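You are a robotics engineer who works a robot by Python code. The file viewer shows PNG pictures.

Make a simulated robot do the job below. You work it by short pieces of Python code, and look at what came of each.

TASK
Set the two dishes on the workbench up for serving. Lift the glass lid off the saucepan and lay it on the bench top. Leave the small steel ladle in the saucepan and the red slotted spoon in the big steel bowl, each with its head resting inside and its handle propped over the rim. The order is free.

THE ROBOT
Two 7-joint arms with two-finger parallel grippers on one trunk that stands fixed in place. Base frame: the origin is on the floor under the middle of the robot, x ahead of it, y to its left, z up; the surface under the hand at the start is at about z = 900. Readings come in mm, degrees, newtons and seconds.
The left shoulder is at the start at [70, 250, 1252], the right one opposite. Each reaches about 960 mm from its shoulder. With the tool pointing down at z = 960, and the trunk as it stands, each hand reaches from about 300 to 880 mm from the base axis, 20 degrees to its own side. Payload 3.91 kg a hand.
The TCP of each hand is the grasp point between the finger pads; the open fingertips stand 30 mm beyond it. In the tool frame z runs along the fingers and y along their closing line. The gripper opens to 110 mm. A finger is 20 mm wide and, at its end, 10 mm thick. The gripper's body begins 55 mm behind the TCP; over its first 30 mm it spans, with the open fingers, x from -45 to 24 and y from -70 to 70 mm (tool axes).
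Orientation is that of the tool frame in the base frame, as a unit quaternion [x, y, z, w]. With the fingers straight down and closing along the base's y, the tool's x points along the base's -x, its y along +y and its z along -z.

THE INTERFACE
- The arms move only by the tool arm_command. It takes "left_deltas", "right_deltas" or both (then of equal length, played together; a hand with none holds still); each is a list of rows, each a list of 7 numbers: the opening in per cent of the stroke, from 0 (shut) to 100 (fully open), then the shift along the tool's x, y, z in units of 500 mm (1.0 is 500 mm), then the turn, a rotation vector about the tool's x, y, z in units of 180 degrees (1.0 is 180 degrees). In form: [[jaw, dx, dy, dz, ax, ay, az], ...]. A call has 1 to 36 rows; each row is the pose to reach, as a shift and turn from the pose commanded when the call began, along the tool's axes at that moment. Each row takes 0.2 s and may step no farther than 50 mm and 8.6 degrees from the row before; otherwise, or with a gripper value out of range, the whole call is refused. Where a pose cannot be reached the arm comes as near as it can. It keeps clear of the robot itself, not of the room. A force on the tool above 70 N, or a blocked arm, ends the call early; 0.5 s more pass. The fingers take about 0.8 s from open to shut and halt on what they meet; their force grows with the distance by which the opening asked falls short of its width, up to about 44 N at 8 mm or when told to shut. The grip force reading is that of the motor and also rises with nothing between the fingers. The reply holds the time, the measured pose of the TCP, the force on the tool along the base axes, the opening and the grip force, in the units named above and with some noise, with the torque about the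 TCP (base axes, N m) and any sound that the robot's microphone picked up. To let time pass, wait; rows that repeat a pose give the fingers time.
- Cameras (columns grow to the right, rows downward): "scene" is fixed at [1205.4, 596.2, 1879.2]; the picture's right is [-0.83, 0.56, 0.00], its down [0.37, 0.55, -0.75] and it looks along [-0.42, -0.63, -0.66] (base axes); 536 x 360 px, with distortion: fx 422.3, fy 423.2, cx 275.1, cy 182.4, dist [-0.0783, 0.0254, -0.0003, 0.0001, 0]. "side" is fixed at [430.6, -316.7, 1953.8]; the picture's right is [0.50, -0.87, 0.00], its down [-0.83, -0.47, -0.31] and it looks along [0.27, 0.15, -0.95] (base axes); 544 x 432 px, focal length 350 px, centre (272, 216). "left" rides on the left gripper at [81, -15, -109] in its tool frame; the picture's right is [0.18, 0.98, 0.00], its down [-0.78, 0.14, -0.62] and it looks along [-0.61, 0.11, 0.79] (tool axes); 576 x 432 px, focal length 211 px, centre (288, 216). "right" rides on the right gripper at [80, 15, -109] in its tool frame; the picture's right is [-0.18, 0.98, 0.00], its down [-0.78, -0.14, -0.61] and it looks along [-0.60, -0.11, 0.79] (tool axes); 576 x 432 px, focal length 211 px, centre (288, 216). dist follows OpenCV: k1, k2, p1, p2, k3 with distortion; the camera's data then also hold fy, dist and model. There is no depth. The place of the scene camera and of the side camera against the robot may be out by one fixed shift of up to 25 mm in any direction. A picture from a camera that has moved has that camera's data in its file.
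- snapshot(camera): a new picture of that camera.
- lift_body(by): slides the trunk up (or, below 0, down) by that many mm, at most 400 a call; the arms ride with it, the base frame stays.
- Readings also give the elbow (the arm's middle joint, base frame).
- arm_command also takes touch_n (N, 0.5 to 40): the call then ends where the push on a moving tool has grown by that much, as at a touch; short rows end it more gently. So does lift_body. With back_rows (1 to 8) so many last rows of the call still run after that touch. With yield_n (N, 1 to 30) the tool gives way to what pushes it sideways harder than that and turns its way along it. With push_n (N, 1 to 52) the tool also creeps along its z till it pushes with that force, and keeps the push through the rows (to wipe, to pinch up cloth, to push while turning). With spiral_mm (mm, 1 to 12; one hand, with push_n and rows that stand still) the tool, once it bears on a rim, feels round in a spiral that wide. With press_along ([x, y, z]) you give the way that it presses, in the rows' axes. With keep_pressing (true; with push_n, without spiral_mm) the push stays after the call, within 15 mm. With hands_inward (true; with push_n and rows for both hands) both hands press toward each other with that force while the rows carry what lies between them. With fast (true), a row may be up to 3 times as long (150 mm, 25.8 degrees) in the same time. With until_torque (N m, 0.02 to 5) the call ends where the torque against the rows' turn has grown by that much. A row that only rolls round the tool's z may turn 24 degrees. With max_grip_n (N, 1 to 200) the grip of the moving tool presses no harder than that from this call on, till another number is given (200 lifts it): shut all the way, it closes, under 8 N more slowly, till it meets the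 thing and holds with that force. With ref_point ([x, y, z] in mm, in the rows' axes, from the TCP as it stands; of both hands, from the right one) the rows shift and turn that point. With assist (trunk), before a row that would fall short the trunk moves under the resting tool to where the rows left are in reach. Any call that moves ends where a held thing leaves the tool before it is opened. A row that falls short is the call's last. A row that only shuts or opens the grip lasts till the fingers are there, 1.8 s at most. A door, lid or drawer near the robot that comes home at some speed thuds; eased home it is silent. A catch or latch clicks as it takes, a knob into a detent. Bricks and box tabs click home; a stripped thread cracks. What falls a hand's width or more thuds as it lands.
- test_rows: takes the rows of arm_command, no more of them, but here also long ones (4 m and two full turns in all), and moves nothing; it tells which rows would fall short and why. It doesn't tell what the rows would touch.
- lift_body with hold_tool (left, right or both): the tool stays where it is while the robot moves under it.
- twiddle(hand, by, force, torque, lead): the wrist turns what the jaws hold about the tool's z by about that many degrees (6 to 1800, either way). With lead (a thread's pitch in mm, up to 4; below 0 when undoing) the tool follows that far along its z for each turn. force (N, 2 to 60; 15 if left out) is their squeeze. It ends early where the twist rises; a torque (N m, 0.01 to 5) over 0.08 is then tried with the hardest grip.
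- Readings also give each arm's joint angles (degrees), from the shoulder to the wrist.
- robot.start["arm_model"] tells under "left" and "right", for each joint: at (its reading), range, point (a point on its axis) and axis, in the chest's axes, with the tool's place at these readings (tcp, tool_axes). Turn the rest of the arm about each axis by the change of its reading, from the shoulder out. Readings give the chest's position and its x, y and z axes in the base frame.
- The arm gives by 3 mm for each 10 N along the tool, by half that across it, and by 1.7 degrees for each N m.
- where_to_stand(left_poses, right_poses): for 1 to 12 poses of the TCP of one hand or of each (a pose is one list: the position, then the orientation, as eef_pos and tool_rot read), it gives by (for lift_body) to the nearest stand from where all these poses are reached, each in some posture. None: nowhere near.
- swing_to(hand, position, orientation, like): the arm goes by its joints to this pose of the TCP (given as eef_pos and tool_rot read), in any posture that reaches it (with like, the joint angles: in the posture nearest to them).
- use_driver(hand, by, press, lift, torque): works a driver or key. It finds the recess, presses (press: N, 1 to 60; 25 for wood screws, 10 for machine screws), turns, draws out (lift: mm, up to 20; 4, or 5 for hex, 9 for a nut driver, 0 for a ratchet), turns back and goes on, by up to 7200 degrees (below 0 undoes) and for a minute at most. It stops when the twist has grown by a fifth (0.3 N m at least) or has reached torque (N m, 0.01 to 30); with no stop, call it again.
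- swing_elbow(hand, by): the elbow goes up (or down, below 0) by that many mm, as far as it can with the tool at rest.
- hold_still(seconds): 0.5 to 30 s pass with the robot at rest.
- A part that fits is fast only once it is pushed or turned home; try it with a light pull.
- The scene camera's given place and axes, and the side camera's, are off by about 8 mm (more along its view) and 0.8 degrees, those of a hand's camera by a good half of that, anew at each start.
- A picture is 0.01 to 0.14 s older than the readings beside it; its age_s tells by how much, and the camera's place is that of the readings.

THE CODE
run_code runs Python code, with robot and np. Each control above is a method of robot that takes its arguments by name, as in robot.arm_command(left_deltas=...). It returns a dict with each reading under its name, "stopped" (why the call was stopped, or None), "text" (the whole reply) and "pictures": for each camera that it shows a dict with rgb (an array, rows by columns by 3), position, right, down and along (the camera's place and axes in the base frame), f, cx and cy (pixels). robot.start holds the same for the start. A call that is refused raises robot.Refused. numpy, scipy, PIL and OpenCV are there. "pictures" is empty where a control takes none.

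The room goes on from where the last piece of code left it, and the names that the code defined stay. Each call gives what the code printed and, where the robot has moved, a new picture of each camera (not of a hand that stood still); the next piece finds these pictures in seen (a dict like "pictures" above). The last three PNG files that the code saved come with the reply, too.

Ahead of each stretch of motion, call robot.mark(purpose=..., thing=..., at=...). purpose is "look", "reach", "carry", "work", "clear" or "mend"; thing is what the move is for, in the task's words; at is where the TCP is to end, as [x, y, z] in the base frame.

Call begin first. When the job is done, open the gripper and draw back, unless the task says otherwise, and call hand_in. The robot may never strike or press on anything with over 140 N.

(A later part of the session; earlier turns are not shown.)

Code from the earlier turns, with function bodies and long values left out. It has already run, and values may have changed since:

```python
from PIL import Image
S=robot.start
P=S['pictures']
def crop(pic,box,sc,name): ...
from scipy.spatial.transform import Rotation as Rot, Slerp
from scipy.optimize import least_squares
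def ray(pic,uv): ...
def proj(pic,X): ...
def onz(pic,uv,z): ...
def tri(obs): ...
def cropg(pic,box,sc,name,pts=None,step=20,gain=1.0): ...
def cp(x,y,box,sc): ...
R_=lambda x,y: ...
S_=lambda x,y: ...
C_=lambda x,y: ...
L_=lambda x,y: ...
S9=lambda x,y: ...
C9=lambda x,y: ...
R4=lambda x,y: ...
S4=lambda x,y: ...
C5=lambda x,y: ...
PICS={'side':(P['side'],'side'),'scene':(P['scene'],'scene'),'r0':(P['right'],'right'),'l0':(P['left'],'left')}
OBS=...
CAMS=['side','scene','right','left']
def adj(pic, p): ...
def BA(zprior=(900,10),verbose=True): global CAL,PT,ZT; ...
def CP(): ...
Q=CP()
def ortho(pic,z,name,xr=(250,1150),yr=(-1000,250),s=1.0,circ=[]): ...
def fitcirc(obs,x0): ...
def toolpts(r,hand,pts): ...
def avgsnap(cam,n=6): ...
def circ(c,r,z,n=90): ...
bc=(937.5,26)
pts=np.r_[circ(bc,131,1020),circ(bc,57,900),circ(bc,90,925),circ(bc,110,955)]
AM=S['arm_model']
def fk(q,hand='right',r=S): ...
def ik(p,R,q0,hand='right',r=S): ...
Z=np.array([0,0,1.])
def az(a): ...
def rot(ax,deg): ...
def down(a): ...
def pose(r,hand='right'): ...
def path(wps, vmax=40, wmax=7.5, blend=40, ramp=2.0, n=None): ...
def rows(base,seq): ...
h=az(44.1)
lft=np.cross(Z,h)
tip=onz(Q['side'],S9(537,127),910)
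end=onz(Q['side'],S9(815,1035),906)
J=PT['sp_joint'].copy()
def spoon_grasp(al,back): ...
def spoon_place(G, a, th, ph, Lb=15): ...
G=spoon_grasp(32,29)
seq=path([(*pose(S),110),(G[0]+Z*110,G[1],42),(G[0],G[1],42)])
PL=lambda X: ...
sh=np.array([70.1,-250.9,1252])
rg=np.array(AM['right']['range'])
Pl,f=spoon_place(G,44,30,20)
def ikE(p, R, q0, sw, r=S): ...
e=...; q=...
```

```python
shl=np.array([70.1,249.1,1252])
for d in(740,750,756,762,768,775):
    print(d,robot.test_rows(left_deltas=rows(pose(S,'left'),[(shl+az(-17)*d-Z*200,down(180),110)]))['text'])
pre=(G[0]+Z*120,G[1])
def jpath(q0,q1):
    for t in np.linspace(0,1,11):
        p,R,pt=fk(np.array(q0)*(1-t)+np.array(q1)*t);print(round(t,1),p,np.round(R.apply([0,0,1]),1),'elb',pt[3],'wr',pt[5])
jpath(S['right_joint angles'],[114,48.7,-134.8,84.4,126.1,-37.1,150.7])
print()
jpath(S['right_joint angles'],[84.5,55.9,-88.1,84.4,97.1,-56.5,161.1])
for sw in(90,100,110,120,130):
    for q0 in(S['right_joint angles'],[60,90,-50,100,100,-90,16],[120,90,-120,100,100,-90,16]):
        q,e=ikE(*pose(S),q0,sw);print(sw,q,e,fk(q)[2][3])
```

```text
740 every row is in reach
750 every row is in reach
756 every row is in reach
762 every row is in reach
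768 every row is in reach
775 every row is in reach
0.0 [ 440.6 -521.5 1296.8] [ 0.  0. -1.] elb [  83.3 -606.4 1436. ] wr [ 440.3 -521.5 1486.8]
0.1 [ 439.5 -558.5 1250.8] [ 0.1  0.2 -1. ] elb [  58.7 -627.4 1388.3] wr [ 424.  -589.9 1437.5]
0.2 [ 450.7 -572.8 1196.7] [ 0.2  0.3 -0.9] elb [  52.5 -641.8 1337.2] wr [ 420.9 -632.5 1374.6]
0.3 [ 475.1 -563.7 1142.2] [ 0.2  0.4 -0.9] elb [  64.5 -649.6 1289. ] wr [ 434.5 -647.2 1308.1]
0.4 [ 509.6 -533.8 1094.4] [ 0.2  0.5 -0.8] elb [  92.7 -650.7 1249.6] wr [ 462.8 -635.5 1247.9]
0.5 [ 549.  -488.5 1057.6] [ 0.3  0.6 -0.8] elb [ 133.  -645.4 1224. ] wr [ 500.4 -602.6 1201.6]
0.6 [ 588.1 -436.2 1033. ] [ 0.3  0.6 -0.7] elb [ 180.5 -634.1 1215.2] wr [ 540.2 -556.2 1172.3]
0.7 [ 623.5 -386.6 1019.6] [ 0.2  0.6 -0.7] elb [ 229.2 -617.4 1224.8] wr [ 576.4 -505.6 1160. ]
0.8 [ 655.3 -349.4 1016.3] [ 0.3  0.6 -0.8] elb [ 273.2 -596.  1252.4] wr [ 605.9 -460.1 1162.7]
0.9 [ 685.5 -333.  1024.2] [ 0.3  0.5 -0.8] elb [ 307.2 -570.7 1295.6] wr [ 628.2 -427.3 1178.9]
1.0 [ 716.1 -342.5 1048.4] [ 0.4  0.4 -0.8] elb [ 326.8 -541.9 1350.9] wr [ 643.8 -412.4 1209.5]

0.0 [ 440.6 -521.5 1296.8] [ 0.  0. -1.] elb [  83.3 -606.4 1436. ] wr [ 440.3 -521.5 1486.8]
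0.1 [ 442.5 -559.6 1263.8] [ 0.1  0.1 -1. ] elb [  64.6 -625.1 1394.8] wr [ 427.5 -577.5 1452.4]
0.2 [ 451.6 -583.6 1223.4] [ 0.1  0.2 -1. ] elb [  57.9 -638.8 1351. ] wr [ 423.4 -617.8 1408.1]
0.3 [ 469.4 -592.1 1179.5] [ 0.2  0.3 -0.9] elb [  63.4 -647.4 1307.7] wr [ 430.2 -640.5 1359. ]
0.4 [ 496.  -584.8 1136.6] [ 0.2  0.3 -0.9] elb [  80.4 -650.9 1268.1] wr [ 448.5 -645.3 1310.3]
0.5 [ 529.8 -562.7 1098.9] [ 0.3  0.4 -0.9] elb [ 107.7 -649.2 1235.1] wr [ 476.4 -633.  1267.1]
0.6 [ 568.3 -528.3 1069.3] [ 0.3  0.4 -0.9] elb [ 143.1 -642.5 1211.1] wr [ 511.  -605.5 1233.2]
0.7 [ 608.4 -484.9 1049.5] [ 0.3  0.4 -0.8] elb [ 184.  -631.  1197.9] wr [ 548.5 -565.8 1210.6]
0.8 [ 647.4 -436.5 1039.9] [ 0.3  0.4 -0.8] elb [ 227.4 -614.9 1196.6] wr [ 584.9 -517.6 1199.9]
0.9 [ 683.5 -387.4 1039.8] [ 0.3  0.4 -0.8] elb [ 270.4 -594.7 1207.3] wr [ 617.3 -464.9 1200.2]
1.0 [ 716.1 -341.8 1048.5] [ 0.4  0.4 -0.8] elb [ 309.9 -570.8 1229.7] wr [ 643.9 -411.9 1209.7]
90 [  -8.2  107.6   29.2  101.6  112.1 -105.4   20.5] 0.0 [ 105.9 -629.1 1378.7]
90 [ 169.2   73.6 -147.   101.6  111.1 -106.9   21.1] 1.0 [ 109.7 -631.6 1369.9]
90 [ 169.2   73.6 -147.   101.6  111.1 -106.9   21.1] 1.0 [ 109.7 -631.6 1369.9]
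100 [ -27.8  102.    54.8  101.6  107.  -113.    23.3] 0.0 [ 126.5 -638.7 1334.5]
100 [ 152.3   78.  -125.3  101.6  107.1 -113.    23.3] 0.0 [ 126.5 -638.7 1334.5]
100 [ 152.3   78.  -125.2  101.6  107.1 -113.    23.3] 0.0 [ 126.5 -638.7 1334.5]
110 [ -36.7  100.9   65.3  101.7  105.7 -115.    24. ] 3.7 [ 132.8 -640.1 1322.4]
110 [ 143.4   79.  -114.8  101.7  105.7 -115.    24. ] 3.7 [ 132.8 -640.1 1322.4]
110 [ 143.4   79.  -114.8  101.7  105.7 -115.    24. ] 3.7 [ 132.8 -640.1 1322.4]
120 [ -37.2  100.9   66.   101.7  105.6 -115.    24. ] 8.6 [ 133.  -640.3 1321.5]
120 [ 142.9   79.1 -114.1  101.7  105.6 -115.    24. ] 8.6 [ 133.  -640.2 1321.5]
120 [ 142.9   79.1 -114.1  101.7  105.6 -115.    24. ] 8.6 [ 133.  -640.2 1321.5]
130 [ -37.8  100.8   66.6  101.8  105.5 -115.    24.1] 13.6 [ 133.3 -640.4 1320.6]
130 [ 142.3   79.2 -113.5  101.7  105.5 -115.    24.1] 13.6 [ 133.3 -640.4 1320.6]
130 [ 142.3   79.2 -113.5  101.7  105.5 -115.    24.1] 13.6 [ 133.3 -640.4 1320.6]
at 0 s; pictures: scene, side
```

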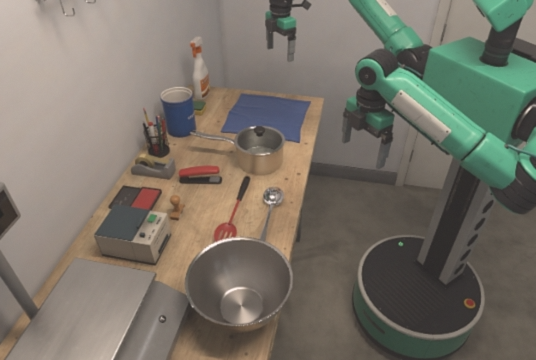

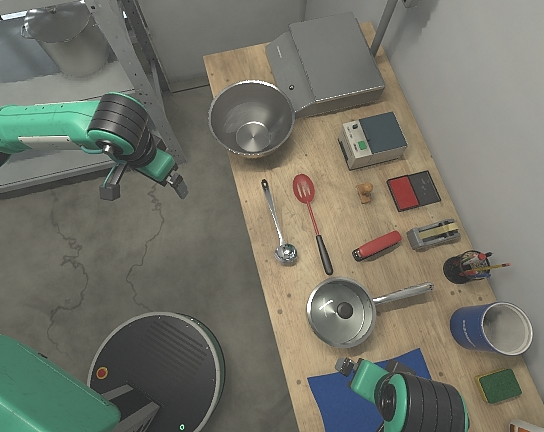

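```python
pre=(G[0]+Z*220-h*20,G[1]);print(pre[0])
for sw in(65,80):
    for q0 in([100,45,-110,80,110,-50,150],[100,45,-110,80,-70,50,-30]):
        q,e=ikE(*pre,q0,sw);print(sw,q,e);jpath(S['right_joint angles'],q)
```

```text
[ 702.1 -356.3 1148.9]
65 [ 124.5   51.7 -134.    86.3  126.5  -47.3  152.8] 0.0
0.0 [ 440.6 -521.5 1296.8] [ 0.  0. -1.] elb [  83.3 -606.4 1436. ] wr [ 440.3 -521.5 1486.8]
0.1 [ 435.5 -558.  1258.8] [ 0.1  0.2 -1. ] elb [  55.7 -626.6 1390. ] wr [ 419.9 -588.  1445.8]
0.2 [ 444.  -572.4 1213. ] [ 0.2  0.3 -0.9] elb [  47.5 -640.9 1340.2] wr [ 414.2 -630.2 1391.5]
0.3 [ 467.  -564.2 1167.5] [ 0.2  0.4 -0.9] elb [  58.5 -649.  1293.7] wr [ 426.7 -645.9 1334.3]
0.4 [ 501.4 -536.  1129.6] [ 0.2  0.5 -0.8] elb [  86.1 -651.  1256.8] wr [ 455.3 -636.5 1284.2]
0.5 [ 541.5 -493.4 1103.7] [ 0.2  0.6 -0.8] elb [ 126.  -647.1 1234.7] wr [ 494.  -606.8 1248.6]
0.6 [ 581.5 -444.1 1090.7] [ 0.2  0.6 -0.7] elb [ 172.  -637.6 1230.8] wr [ 535.1 -563.8 1230.8]
0.7 [ 617.6 -397.3 1089.1] [ 0.2  0.6 -0.7] elb [ 217.6 -623.1 1246.2] wr [ 572.  -516.2 1230.1]
0.8 [ 649.1 -362.2 1097.3] [ 0.3  0.6 -0.8] elb [ 256.3 -604.3 1279.8] wr [ 600.8 -472.8 1244.1]
0.9 [ 677.  -346.8 1115.9] [ 0.3  0.5 -0.8] elb [ 282.4 -581.8 1328.4] wr [ 620.2 -441.  1270.8]
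1.0 [ 702.1 -356.3 1148.9] [ 0.4  0.4 -0.8] elb [ 291.3 -556.  1387.4] wr [ 629.6 -426.3 1310. ]
65 [ 124.5   51.7 -134.    86.3  -53.5   47.3  -27.2] 0.0
0.0 [ 440.6 -521.5 1296.8] [ 0.  0. -1.] elb [  83.3 -606.4 1436. ] wr [ 440.3 -521.5 1486.8]
0.1 [ 475.  -611.7 1265.5] [ 0.3 -0.1 -0.9] elb [  55.7 -626.6 1390. ] wr [ 419.9 -588.  1445.8]
0.2 [ 511.4 -679.9 1236. ] [ 0.5 -0.3 -0.8] elb [  47.5 -640.9 1340.2] wr [ 414.3 -630.2 1391.5]
0.3 [ 558.  -712.  1213.8] [ 0.7 -0.3 -0.6] elb [  58.5 -649.  1293.7] wr [ 426.7 -645.9 1334.2]
0.4 [ 616.1 -699.9 1204.9] [ 0.8 -0.3 -0.4] elb [  86.2 -651.  1256.8] wr [ 455.4 -636.6 1284.1]
0.5 [ 676.7 -642.1 1209.9] [ 1.  -0.2 -0.2] elb [ 126.  -647.1 1234.7] wr [ 494.  -606.8 1248.5]
0.6 [ 724.1 -547.6 1220.5] [ 1.   0.1 -0.1] elb [ 172.  -637.6 1230.8] wr [ 535.1 -563.9 1230.6]
0.7 [ 745.3 -438.9 1221.6] [ 0.9  0.4 -0. ] elb [ 217.6 -623.1 1246.2] wr [ 572.  -516.3 1229.9]
0.8 [ 739.8 -350.2 1202.1] [ 0.7  0.6 -0.2] elb [ 256.4 -604.3 1279.7] wr [ 600.9 -472.9 1244. ]
0.9 [ 720.7 -316.6 1168.2] [ 0.5  0.7 -0.5] elb [ 282.4 -581.7 1328.4] wr [ 620.3 -441.2 1270.7]
1.0 [ 702.1 -356.3 1148.9] [ 0.4  0.4 -0.8] elb [ 291.4 -556.  1387.4] wr [ 629.8 -426.5 1310. ]
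80 [ 110.2   57.1 -111.    86.3  111.9  -56.6  159.3] 0.0
0.0 [ 440.6 -521.5 1296.8] [ 0.  0. -1.] elb [  83.3 -606.4 1436. ] wr [ 440.3 -521.5 1486.8]
0.1 [ 436.7 -559.  1266.3] [ 0.1  0.1 -1. ] elb [  58.2 -625.1 1394.4] wr [ 421.3 -581.6 1454.3]
0.2 [ 443.3 -579.3 1228. ] [ 0.2  0.2 -1. ] elb [  48.8 -638.8 1349.4] wr [ 413.9 -623.  1410.6]
0.3 [ 461.9 -581.4 1187.9] [ 0.2  0.3 -0.9] elb [  55.1 -647.5 1305.9] wr [ 421.2 -643.9 1362.7]
0.4 [ 491.3 -566.3 1151.9] [ 0.3  0.4 -0.9] elb [  75.8 -651.  1268.8] wr [ 442.9 -644.3 1318.2]
0.5 [ 528.3 -536.6 1124.6] [ 0.3  0.5 -0.8] elb [ 108.  -649.4 1242.2] wr [ 475.4 -626.5 1283.4]
0.6 [ 568.4 -497.  1108.4] [ 0.3  0.5 -0.8] elb [ 147.9 -643.1 1229.2] wr [ 513.6 -594.1 1262.3]
0.7 [ 607.6 -453.  1103.6] [ 0.3  0.5 -0.8] elb [ 190.8 -632.2 1231.4] wr [ 551.7 -552.2 1255.8]
0.8 [ 643.3 -411.  1109.3] [ 0.3  0.5 -0.8] elb [ 232.  -617.1 1249.3] wr [ 585.4 -506.5 1263. ]
0.9 [ 674.7 -377.  1124.3] [ 0.3  0.5 -0.8] elb [ 266.9 -598.4 1281.6] wr [ 611.7 -462.8 1281.7]
1.0 [ 702.1 -356.3 1148.9] [ 0.4  0.4 -0.8] elb [ 291.3 -576.4 1325.9] wr [ 629.6 -426.3 1310. ]
80 [ 110.2   57.1 -111.    86.3  -68.2   56.6  -20.7] 0.0
0.0 [ 440.6 -521.5 1296.8] [ 0.  0. -1.] elb [  83.3 -606.4 1436. ] wr [ 440.3 -521.5 1486.8]
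0.1 [ 482.4 -610.9 1276.8] [ 0.3 -0.2 -0.9] elb [  58.2 -625.1 1394.4] wr [ 421.3 -581.6 1454.3]
0.2 [ 521.3 -682.5 1265.5] [ 0.6 -0.3 -0.8] elb [  48.8 -638.8 1349.4] wr [ 413.9 -623.  1410.5]
0.3 [ 563.4 -720.3 1262.4] [ 0.7 -0.4 -0.5] elb [  55.1 -647.5 1305.9] wr [ 421.2 -643.9 1362.6]
0.4 [ 611.9 -714.5 1266.7] [ 0.9 -0.4 -0.3] elb [  75.8 -651.  1268.8] wr [ 442.9 -644.4 1318.1]
0.5 [ 661.8 -662.8 1274.6] [ 1.  -0.2 -0. ] elb [ 108.  -649.4 1242.2] wr [ 475.5 -626.6 1283.3]
0.6 [ 702.  -573.8 1277.1] [1.  0.1 0.1] elb [ 147.9 -643.1 1229.2] wr [ 513.7 -594.2 1262.1]
0.7 [ 722.2 -468.6 1263.1] [0.9 0.4 0. ] elb [ 190.9 -632.1 1231.4] wr [ 551.8 -552.3 1255.7]
0.8 [ 721.7 -378.9 1227.5] [ 0.7  0.7 -0.2] elb [ 232.1 -617.1 1249.3] wr [ 585.5 -506.6 1262.9]
0.9 [ 710.5 -336.2 1180.2] [ 0.5  0.7 -0.5] elb [ 267.  -598.4 1281.5] wr [ 611.8 -463.  1281.6]
1.0 [ 702.1 -356.3 1148.9] [ 0.4  0.4 -0.8] elb [ 291.4 -576.4 1325.9] wr [ 629.8 -426.5 1310. ]
at 0 s; pictures: none, as the robot has not moved
```

```python
pre=(G[0]+Z*245-h*10,G[1])
q,e=ikE(*pre,[110,55,-111,86,112,-56,159],70);print(q,e)
robot.mark(purpose="reach",thing="red slotted spoon",at=[float(v) for v in G[0]])
r=robot.swing_to(hand='right',position=[float(v) for v in pre[0]],orientation=[float(v) for v in pre[1].as_quat()],like=[float(v) for v in q])
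print(r['text'])
print(robot.test_rows(right_deltas=rows(pose(r),[(*G,42),(G[0]+Z*170,G[1],15),(Pl[0]+Z*50,Pl[1],15),(*Pl,15)]))['text'])
```

```text
[ 122.    52.1 -126.5   84.5  122.8  -52.3  155.6] 0.0
time_s: 5.3
left_eef_pos: [577.9, 24.1, 1276.7]
left_tool_rot: [0.0, 1.0, 0.001, -0.001]
left_wrist_force: [-0.4, 0.3, 0.8]
left_moment: [-0.01, 0.0, -0.02]
left_grip_width: 109.8
left_finger_force: 0.0
left_joint angles: [100.2, 16.6, -71.3, 86.0, -81.2, 112.0, -107.2]
left_elbow: [451.2, 346.5, 1327.7]
right_eef_pos: [711.0, -352.1, 1172.9]
right_tool_rot: [0.891, 0.36, 0.257, -0.104]
right_wrist_force: [-0.2, 0.1, 0.6]
right_moment: [0.01, 0.0, 0.03]
right_grip_width: 110.0
right_finger_force: 0.1
right_joint angles: [119.7, 53.9, -121.9, 85.4, 119.2, -54.1, 157.5]
right_elbow: [291.7, -563.6, 1364.8]
trunk travel left (down, up): [-687.0, 253.0]
chest position: [5.7, -2.0, 1252.5]
chest axes: [[1.0, 0.0, -0.0044], [0.0, 1.0, 0.0014], [0.0044, -0.0014, 1.0]]
every row is in reach
at 5 s; pictures: scene, right, side
```

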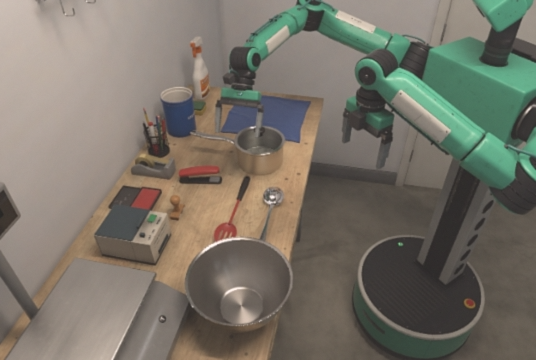

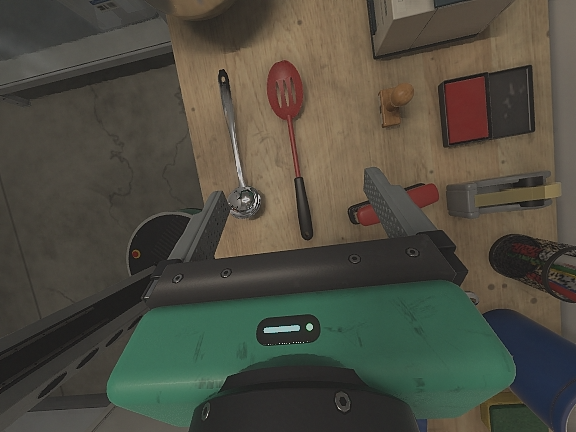

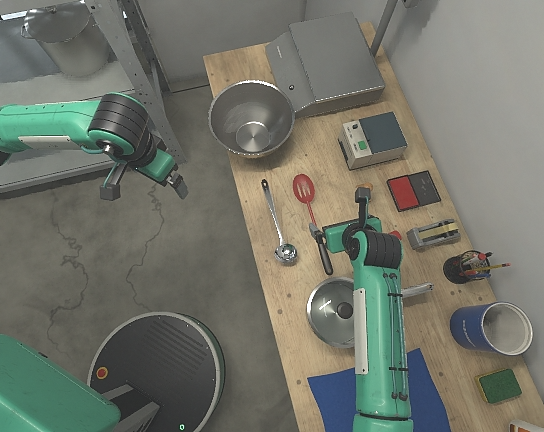

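```python
r1=avgsnap('right');PICS['r1']=(r1,'right');Q=CP()
cropg(r1,(170,0,430,250),5,'a.png',pts=proj(Q['r1'],np.array(list(PT.values()))),gain=1.7)
cropg(r1,(200,55,330,245),8,'b.png',gain=1.7)
```

```text
at 5 s; pictures: a.png, b.png
```

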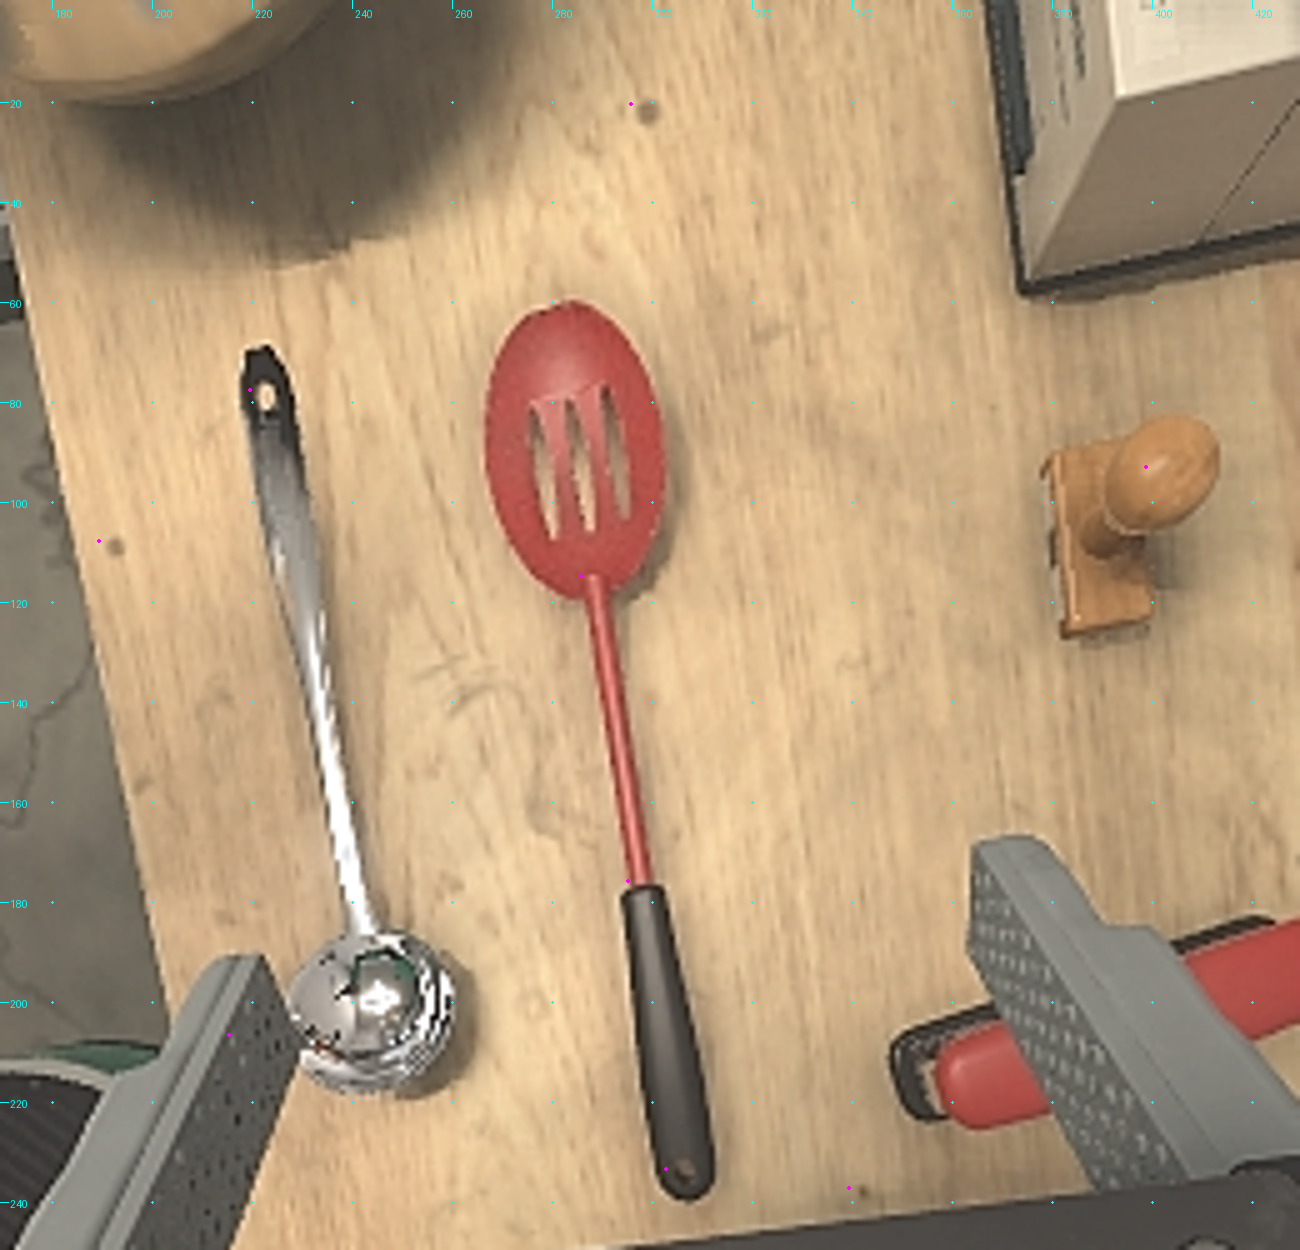

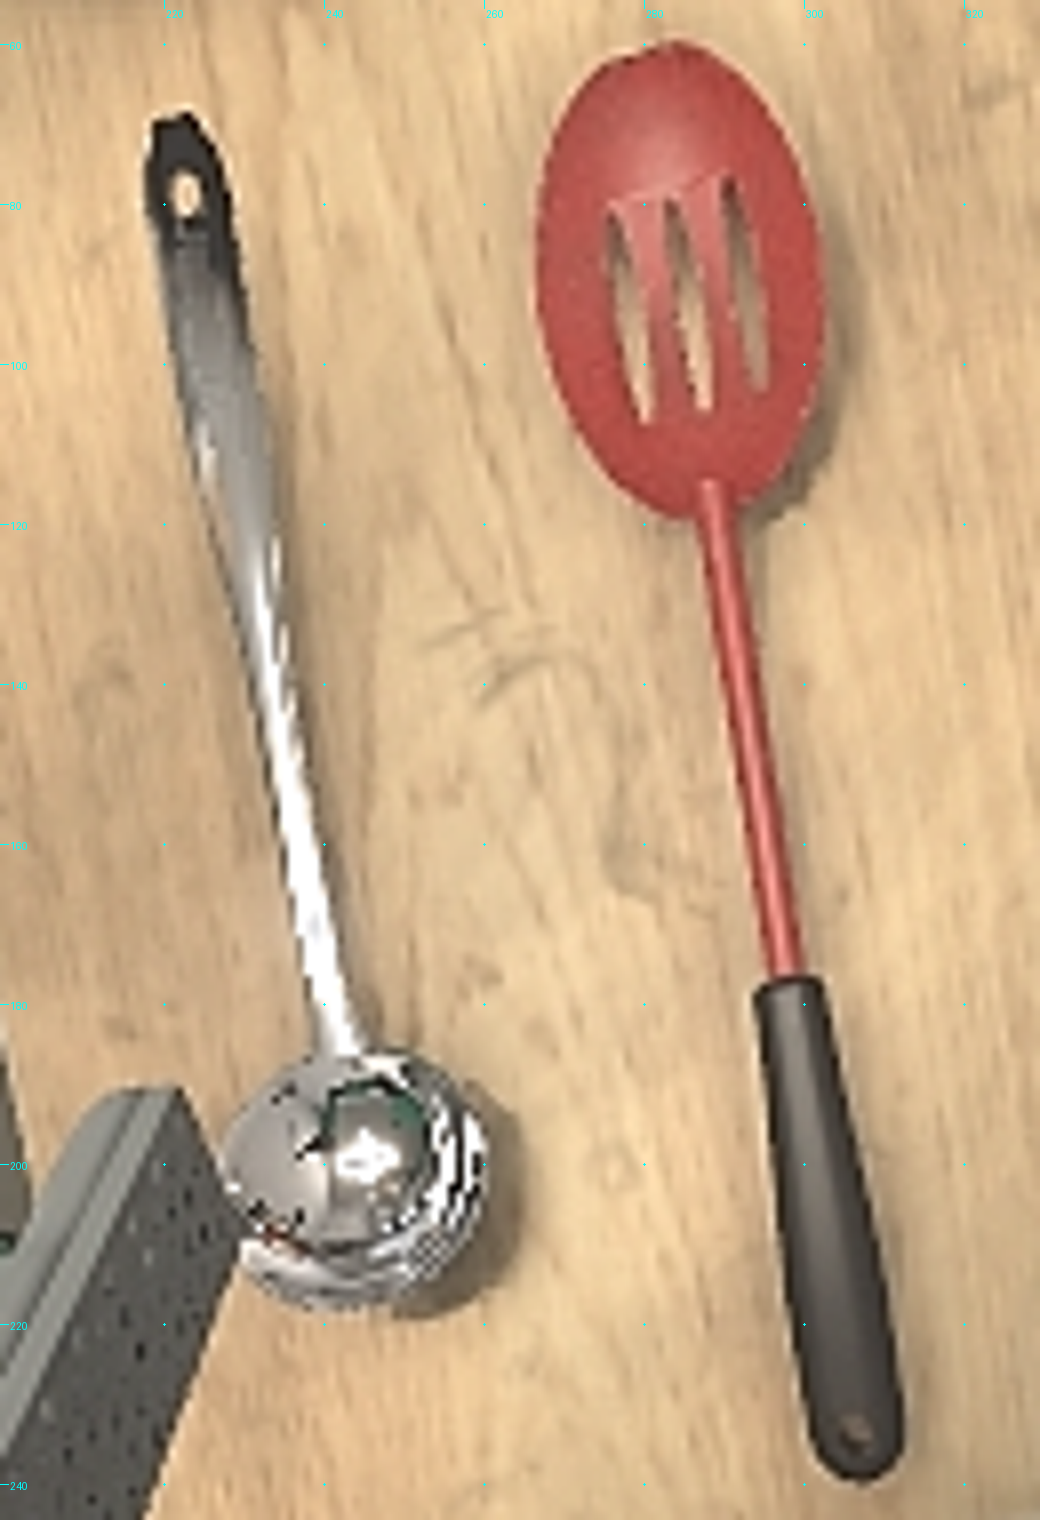

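```python
A_=lambda x,y:cp(x,y,(170,0),5); B_=lambda x,y:cp(x,y,(200,55),8)
for n,p in dict(K6=(647,112),K4=(115,547),K5=(864,1192),ladhole=(266,395),sp_joint=(642,885),sp_neck=(595,578),sp_hole=(683,1172),stamp=(1163,473)).items():OBS[n][1]['r1']=A_(*p)
OBS['dev']=(1,{'side':S9(989,96),'r1':A_(1021,297),'scene':C5(77,872)})
OBS['sp_tip']=(1,{'side':S9(540,127),'r1':B_(648,46)})
KNOWN=[('r1',X,A_(*p)) for X,p in zip(toolpts(r,'right',[[10,55,30],[-10,55,30],[10,-55,30],[-10,-55,30]]),[(972,846),(967,945),(257,956),(300,1042)])]
for k,X,uv in KNOWN:print(proj(Q[k],X)-uv,proj(adj(PICS[k][0],np.zeros(6)),X)-uv)
def BA(zprior=(900,5),verbose=True):
    global CAL,PT,ZT,PER,Q
    names=list(OBS);hp=[k for k in PICS if PICS[k][1] in('left','right')]
    X0=[tri([(PICS[k][0],uv) for k,uv in OBS[n][1].items()])[0] for n in names]
    o=25+3*len(names)
    x0=np.r_[np.zeros(24),900,np.ravel(X0),np.zeros(6*len(hp))]
    def mk(x):
        cal={c:x[6*i:6*i+6] for i,c in enumerate(CAMS)};per={k:x[o+6*i:o+6*i+6] for i,k in enumerate(hp)}
        return cal,per,{k:adj(p,cal[c]+per.get(k,0)) for k,(p,c) in PICS.items()}
    def res(x,show=False):
        cal,per,pics=mk(x);r=[]
        for c in CAMS:
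            s=(14,0.6) if c in('side','scene') else (2.8,0.33)
            r+=list(cal[c][:3]/s[0])+list(cal[c][3:]/s[1])
        for k in hp:r+=list(per[k][:3]/0.5)+list(per[k][3:]/0.08)
        r.append((x[24]-zprior[0])/zprior[1])
        for k,X,uv in KNOWN:
            d=proj(pics[k],X)[0]-uv;r+=list(d/1.5)
            if show:print('known',k,d)
        for i,n in enumerate(names):
            X=x[25+3*i:28+3*i]
            if OBS[n][0]==0:r.append((X[2]-x[24])/0.3)
            e=[]
            for k,uv in OBS[n][1].items():
                d=proj(pics[k],X)[0]-uv; r+=list(d/0.5); e.append((k,round(float(np.linalg.norm(d)),1)))
            if show:print(n,X,e)
        return np.array(r)
    s=least_squares(res,x0,loss='soft_l1',f_scale=2,x_scale='jac')
    CAL,PER,Q=mk(s.x);ZT=s.x[24]
    PT={n:s.x[25+3*i:28+3*i] for i,n in enumerate(names)}
    if verbose:res(s.x,True)
    print({c:np.round(v,2).tolist() for c,v in {**CAL,**PER}.items()},ZT)
BA()
```

```text
[[-3.2 -1.3]] [[-0.  -4.7]]
[[-3.2  2.4]] [[-0.1 -0. ]]
[[-5.  -0.3]] [[-6.7 -2.3]]
[[-4.5  2.8]] [[-5.7  1.6]]
known r1 [ 0.2 -1.8]
known r1 [0.1 1.6]
known r1 [ 0.  -0.8]
known r1 [0.1 2.1]
K1 [ 491.2 -327.5  896.3] [('side', 0.1), ('scene', 0.0), ('r0', 0.1)]
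K2 [ 544.  -328.9  896.3] [('side', 0.3), ('scene', 0.1), ('r0', 0.0), ('l0', 0.2)]
K3 [ 599.1 -221.1  896.3] [('side', 0.1), ('scene', 0.2), ('r0', 0.1), ('l0', 0.1)]
K4 [730.9 -71.6 896.3] [('side', 0.2), ('scene', 0.3), ('r0', 0.2), ('l0', 0.3), ('r1', 0.1)]
K5 [ 696.2 -460.1  896.3] [('side', 0.3), ('scene', 0.1), ('r1', 0.2)]
K6 [ 968.8 -158.8  896.3] [('side', 0.3), ('l0', 0.2), ('r1', 0.3)]
K7 [ 356.8 -461.4  896.3] [('side', 0.1), ('scene', 0.1), ('r0', 0.1)]
K8 [ 565.4 -788.9  896.3] [('side', 0.4), ('scene', 0.3), ('r0', 0.3)]
K9 [ 786.1 -739.2  896.3] [('side', 0.2), ('scene', 0.2), ('r0', 0.4)]
K10 [ 626.1 -575.2  896.3] [('side', 0.1), ('scene', 0.3), ('r0', 0.2)]
K11 [ 975.4 -602.1  896.3] [('side', 0.2), ('l0', 0.1)]
c1 [ 598.3 -710.7  899.9] [('side', 0.1), ('scene', 0.4), ('r0', 0.1)]
c2 [ 377.2 -475.4  900.9] [('side', 0.3), ('scene', 0.2), ('r0', 0.2)]
c3 [ 367.7 -939.7  897.9] [('scene', 0.0), ('r0', 0.0)]
panbot [ 565.  -465.9  908.7] [('side', 0.4), ('r0', 0.3)]
knobtop [ 566.4 -465.9 1036.6] [('side', 0.4), ('r0', 0.3), ('scene', 0.3)]
bowlbot [939.4  26.3 901.1] [('side', 0.1), ('scene', 0.5), ('l0', 0.6)]
ladhole [811.1 -92.7 896.6] [('side', 0.1), ('r0', 0.1), ('r1', 0.0)]
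sp_joint [ 742.9 -319.5  904.4] [('side', 0.5), ('scene', 0.2), ('l0', 0.3), ('r1', 0.1)]
sp_neck [ 823.7 -240.   906.1] [('side', 0.5), ('scene', 0.2), ('l0', 0.2), ('r1', 0.3)]
sp_hole [ 662.4 -396.9  908.4] [('side', 0.3), ('l0', 0.1), ('r1', 0.1)]
panhole [ 740.7 -643.   990. ] [('side', 0.6), ('r0', 0.7)]
stamp [ 934.6 -381.9  956.2] [('side', 0.5), ('scene', 0.5), ('l0', 0.2), ('r1', 0.2)]
dev [1050.6 -302.   800.3] [('side', 2.3), ('r1', 1.3), ('scene', 3.1)]
sp_tip [ 890.3 -176.3  914.6] [('side', 0.1), ('r1', 0.0)]
{'side': [5.67, 12.36, 20.62, 0.1, 0.58, -0.21], 'scene': [-19.3, 15.18, 18.84, 0.25, 0.63, -0.23], 'right': [-3.4, 0.16, -7.12, 0.15, 0.21, -0.11], 'left': [-0.38, 2.12, 0.6, -0.33, -0.05, -0.45], 'r0': [-0.07, -0.04, -0.03, -0.0, 0.01, -0.04], 'l0': [-0.01, 0.06, 0.02, -0.02, -0.0, -0.02], 'r1': [-0.02, 0.05, -0.11, 0.01, 0.0, 0.03]} 896.2840838760764
at 5 s; pictures: none, as the robot has not moved
```

```python
del OBS['dev'][1]['scene'];BA(verbose=False)
d=PT['sp_neck']-PT['sp_hole'];print(np.degrees(np.arctan2(d[1],d[0])),PT['sp_joint'],PT['dev'])
J=PT['sp_joint'].copy();J[2]=ZT
G=spoon_grasp(32,28)
pc=PT['knobtop'][:2]
rimT=G[1].inv().apply(circ(pc,90,992,360)-G[0]);i=np.argmin(np.hypot(rimT[:,0],rimT[:,1]));print('lid edge in tool frame',rimT[i])
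def brief(r):
    print('\n'.join(l for l in r['text'].split('\n') if not l.startswith(('left_','chest axes','trunk'))))
def go(wps,base=None,vmax=40,wmax=7.5,blend=40,ramp=2.0,n=None,hold=0,**kw):
    global r,JAW
    b=base or pose(r)
    seq=path([(*b,JAW)]+wps,vmax,wmax,blend,ramp,n);seq+=[seq[-1]]*hold
    r=robot.arm_command(right_deltas=rows(b,seq),**kw);JAW=wps[-1][2];print(len(seq),'rows');brief(r)
    p,R=pose(r);print('err',p-wps[-1][0],np.degrees((R*wps[-1][1].inv()).as_rotvec()))
    return r
JAW=110
robot.mark(purpose="reach",thing="red slotted spoon",at=[float(v) for v in G[0]])
go([(G[0]+Z*20,G[1],38)])
```

```text
{'side': [5.46, 6.64, 22.27, -0.22, 0.62, -0.17], 'scene': [-15.96, 9.75, 15.87, 0.06, 0.49, -0.05], 'right': [-3.07, 0.09, -7.3, 0.11, 0.17, -0.17], 'left': [-0.71, 2.06, 1.04, -0.31, -0.1, -0.46], 'r0': [-0.03, -0.03, -0.11, 0.0, 0.02, -0.01], 'l0': [-0.02, 0.06, 0.03, -0.02, -0.01, -0.02], 'r1': [-0.06, 0.03, -0.04, 0.0, -0.01, 0.0]} 896.9189794243563
44.24492961025083 [ 742.6 -319.7  905.2] [ 989.8 -308.8  895.4]
lid edge in tool frame [ -54.1   -6.6 -108.5]
8 rows
time_s: 8.0
right_eef_pos: [717.0, -344.0, 949.8]
right_tool_rot: [0.891, 0.362, 0.254, -0.102]
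right_wrist_force: [-0.1, -0.3, 0.4]
right_moment: [-0.01, 0.02, -0.01]
right_grip_width: 37.8
right_finger_force: 0.1
right_joint angles: [98.1, 50.4, -124.4, 82.1, 115.2, -33.3, 152.8]
right_elbow: [335.5, -546.6, 1279.1]
right joints allow a turn about the tool's z of: [30.0, -330.0]
chest position: [5.7, -1.9, 1252.9]
err [-0.1  0.4  1.1] [-0.2  0.1  0.1]
at 8 s; pictures: scene, right, side
```

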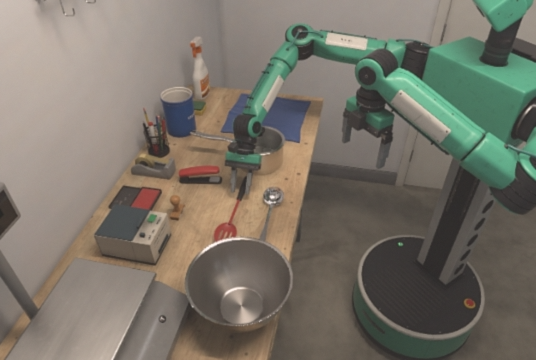

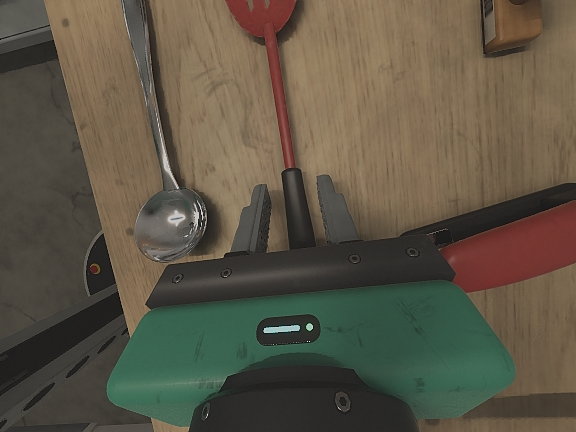

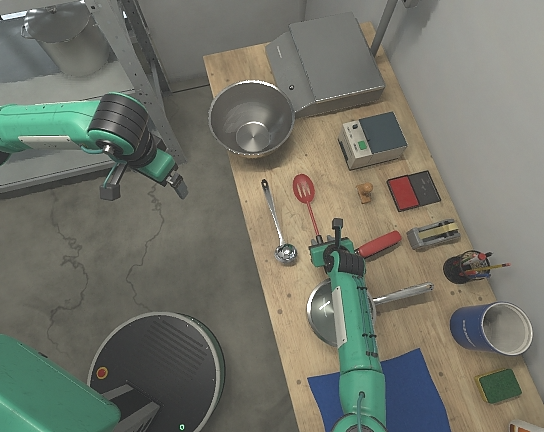

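```python
r2=avgsnap('right');PICS['r2']=(r2,'right');Q['r2']=adj(r2,CAL['right'])
cropg(r2,(70,0,370,270),5,'a.png',pts=proj(Q['r2'],np.array(list(PT.values()))),gain=1.8)
cropg(r2,(125,150,225,270),10,'b.png',gain=1.6)
```

```text
at 8 s; pictures: a.png, b.png
```

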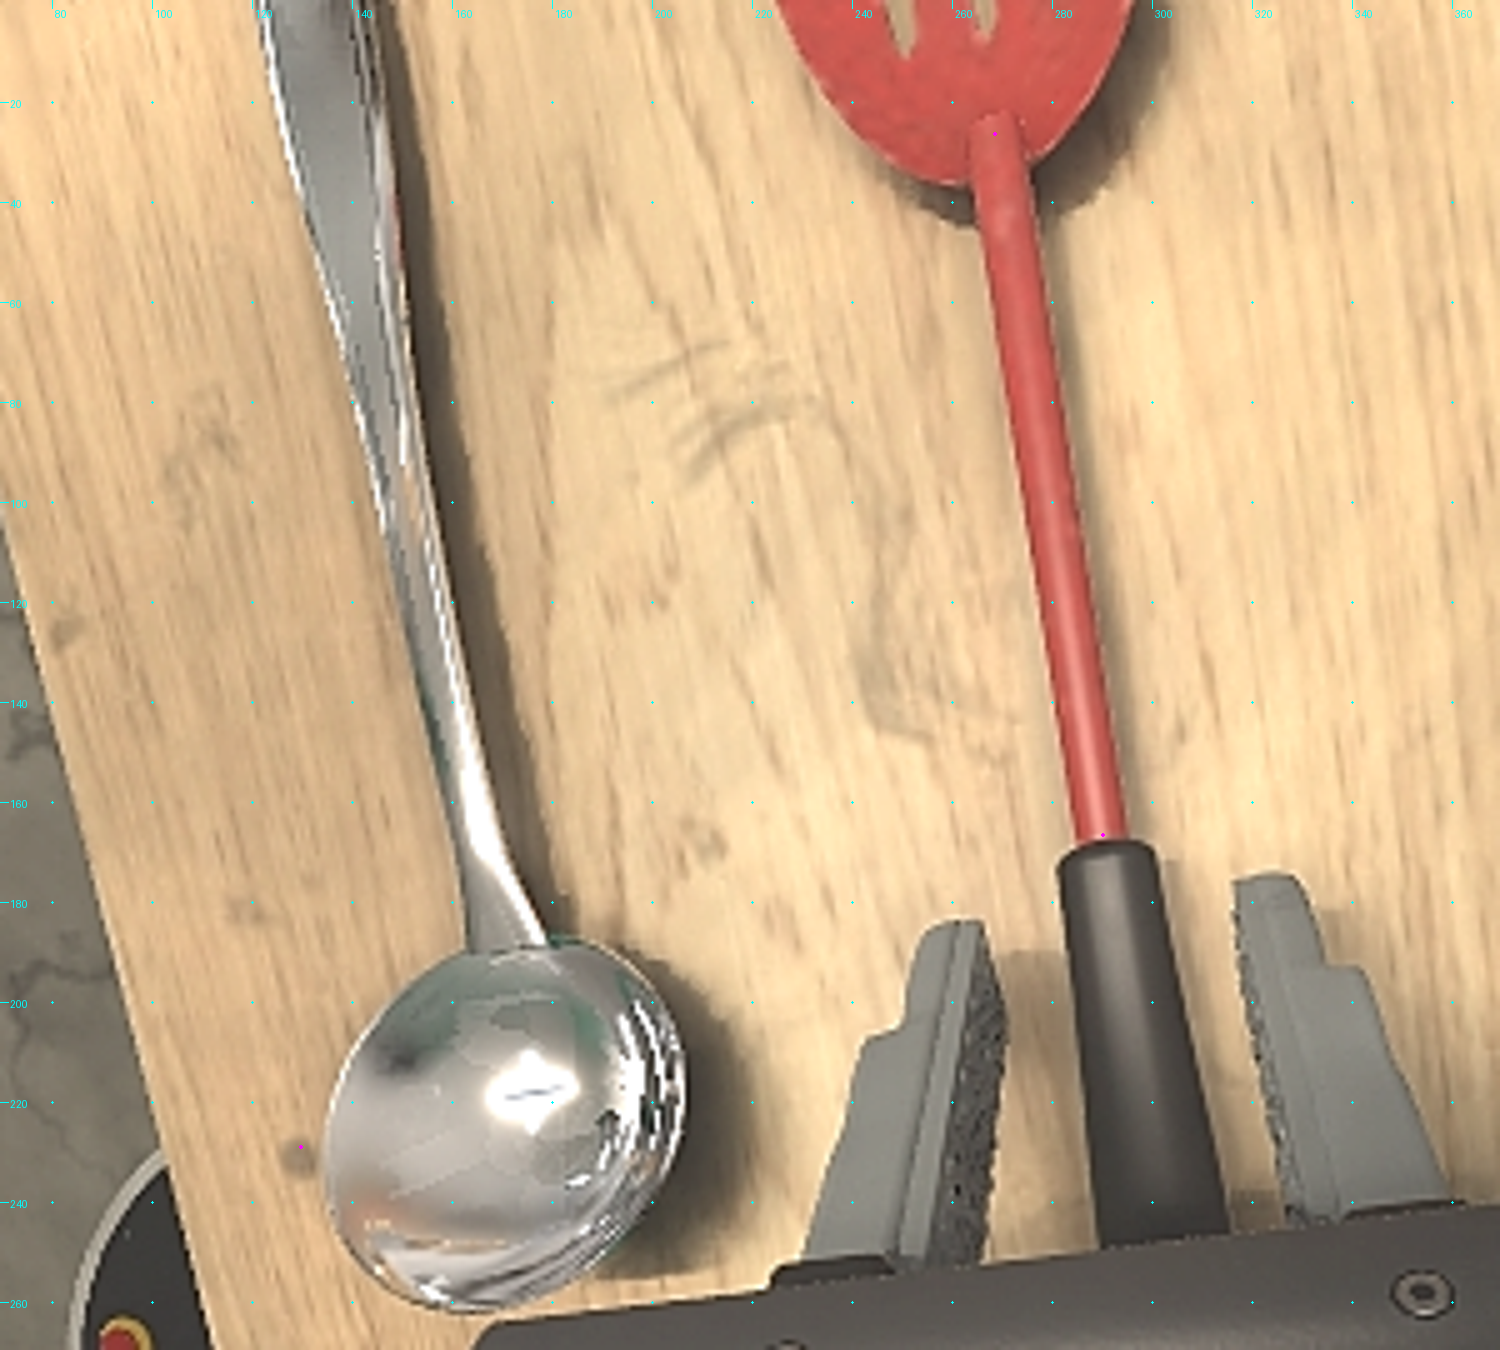

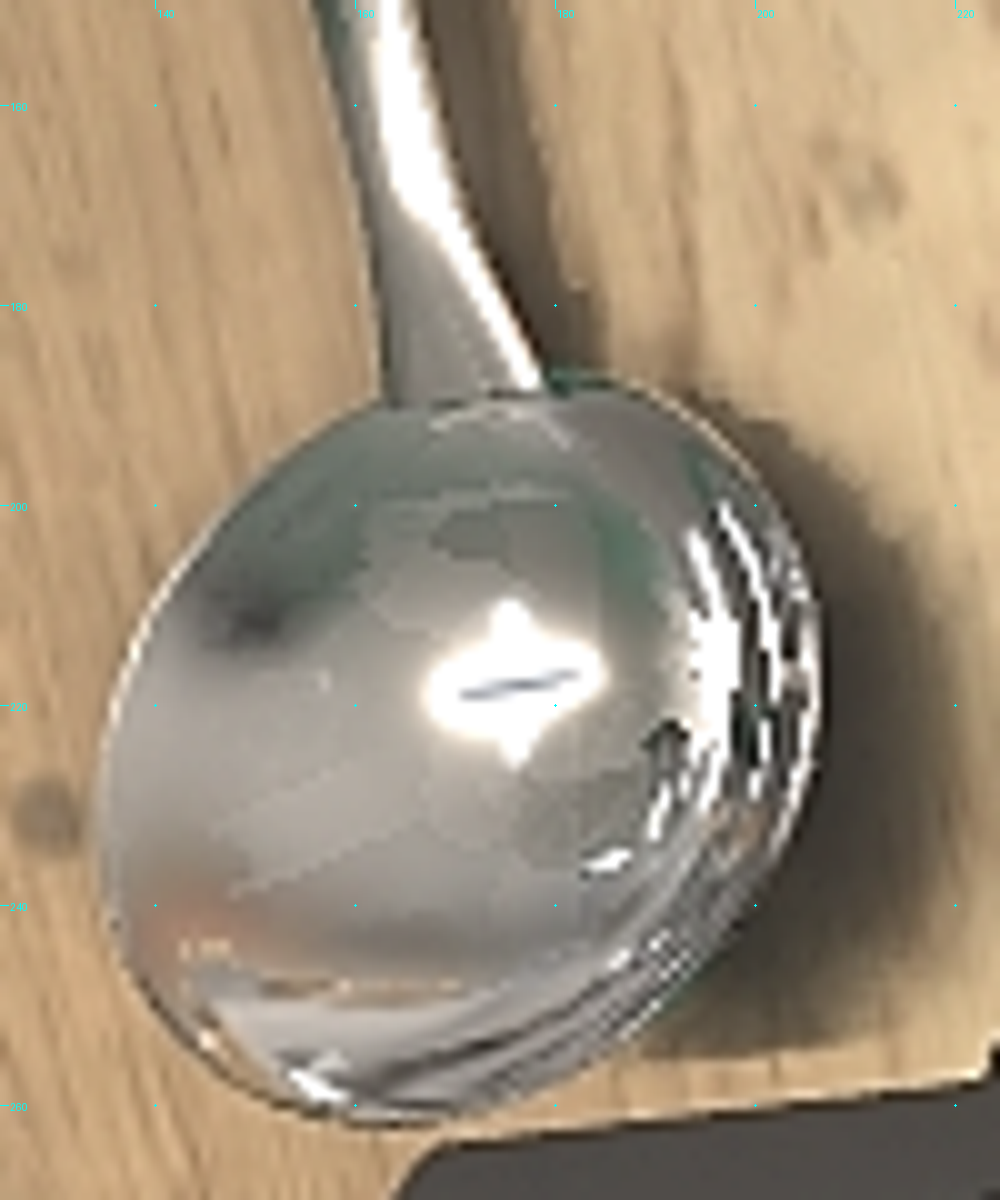

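```python
D_=lambda x,y:cp(x,y,(70,0),5)
OBS['K3'][1]['r2']=D_(299,1158);OBS['sp_joint'][1]['r2']=D_(1103,841);OBS['sp_neck'][1]['r2']=D_(994,116);OBS['sp_neck'][1]['r1']=B_(711,481)
OBS['K12']=(0,{'r2':D_(65,630),'r1':B_(-45,820)})
OBS['K13']=(0,{'r2':D_(713,850),'r1':B_(488,973)})
KNOWN=[k for k in KNOWN]
BA(verbose=False)
p,R=pose(r)
for n in('sp_joint','sp_neck','sp_hole','sp_tip'):print(n,PT[n],R.inv().apply(PT[n]-p))
for a,b in(((1060,900),(1163,890)),((1078,1100),(1200,1085)),((1098,1240),(1228,1225))):
    A,B=[onz(Q['r2'],D_(*x),ZT+7) for x in(a,b)];print(R.inv().apply(A-p),R.inv().apply(B-p),((A+B)/2-J)@h)
robot.mark(purpose="reach",thing="red slotted spoon",at=[float(v) for v in G[0]])
go([(G[0]-Z*5,G[1],38)],vmax=3,ramp=0.01,touch_n=3)
```

```text
{'side': [5.61, 8.01, 22.97, -0.17, 0.64, -0.17], 'scene': [-15.92, 7.16, 18.89, 0.01, 0.49, -0.02], 'right': [-3.32, -0.34, -7.01, 0.06, 0.18, -0.15], 'left': [-1.74, 2.09, 0.41, -0.32, -0.1, -0.47], 'r0': [-0.02, -0.02, -0.12, 0.0, 0.01, -0.02], 'l0': [-0.05, 0.06, 0.01, -0.02, -0.01, -0.02], 'r1': [0.05, 0.19, -0.07, -0.01, 0.03, 0.02], 'r2': [-0.12, -0.18, 0.05, 0.02, -0.03, -0.01]} 897.9990474151441
sp_joint [ 741.8 -320.   907. ] [ 6.8  0.  54.5]
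sp_neck [ 823.1 -240.4  910.6] [105.4  -0.4 111.4]
sp_hole [ 662.  -397.4  910.5] [-85.9  -0.2  -7. ]
sp_tip [ 888.2 -178.1  917.7] [185.8   0.3 152.9]
[-1.6 -9.3 51.7] [-2.6  8.9 51.1] -9.997315400792326
[-31.9 -11.5  32.9] [-32.3  10.6  32.7] -45.28556821727098
[-54.1 -11.7  19.2] [-54.3  12.   19.1] -71.23179370239893
10 rows
time_s: 10.4
right_eef_pos: [714.4, -341.2, 930.6]
right_tool_rot: [0.89, 0.362, 0.257, -0.104]
right_wrist_force: [1.4, -0.3, 1.1]
right_moment: [0.04, 0.0, -0.02]
right_grip_width: 37.9
right_finger_force: 0.1
right_joint angles: [95.4, 50.1, -123.4, 81.0, 115.3, -31.6, 151.8]
right_elbow: [338.0, -546.2, 1266.9]
right joints allow a turn about the tool's z of: [40.0, -330.0]
chest position: [5.6, -1.7, 1252.9]
stopped in row 10 (right hand): the force on the tool changed by as much as was asked; the commanded pose now lies on the row's line, as far along as the tool got
err [-2.7  3.2  6.9] [ 0.1 -0.2  0.2]
at 10 s; pictures: scene, right, side
```

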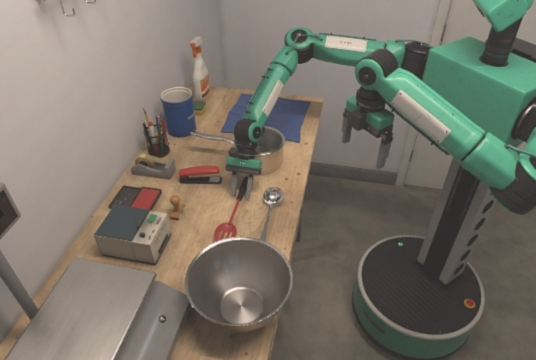

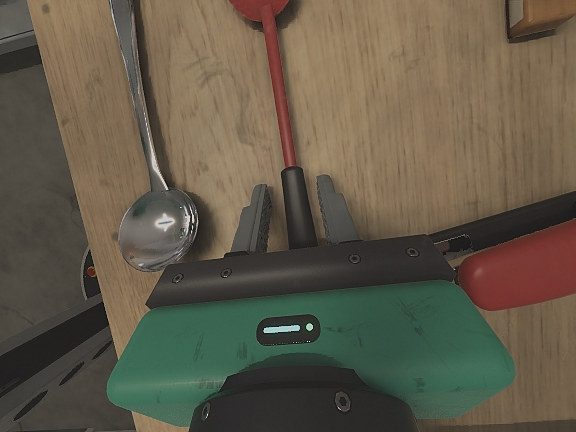

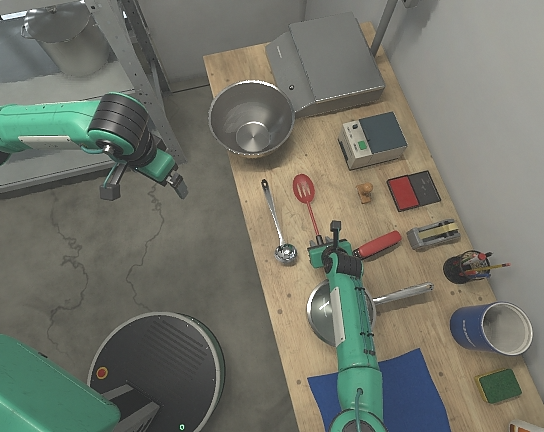

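```python
r3=avgsnap('right');q3=adj(r3,CAL['right']);p,R=pose(r)
cropg(r3,(200,130,400,270),6,'a.png',pts=proj(q3,np.array(list(PT.values()))),gain=1.8)
def pair(a,b,box,sc,name,gain=1.2):
    ims=[Image.fromarray(np.clip(x['rgb']*gain,0,255).astype(np.uint8)).crop(box) for x in(a,b)]
    w,hh=ims[0].width*sc,ims[0].height*sc;o=Image.new('RGB',(2*w,hh))
    for i,m in enumerate(ims):o.paste(m.resize((w,hh),Image.BICUBIC),(i*w,0))
    o.save(name)
pair(P['side'],seen['side'],(290,200,440,350),5,'b.png');pair(P['scene'],seen['scene'],(170,100,295,225),6,'c.png')
print(R.inv().apply(PT['sp_joint']-p))
```

```text
[16.6  3.9 38.3]
at 10 s; pictures: a.png, b.png, c.png
```

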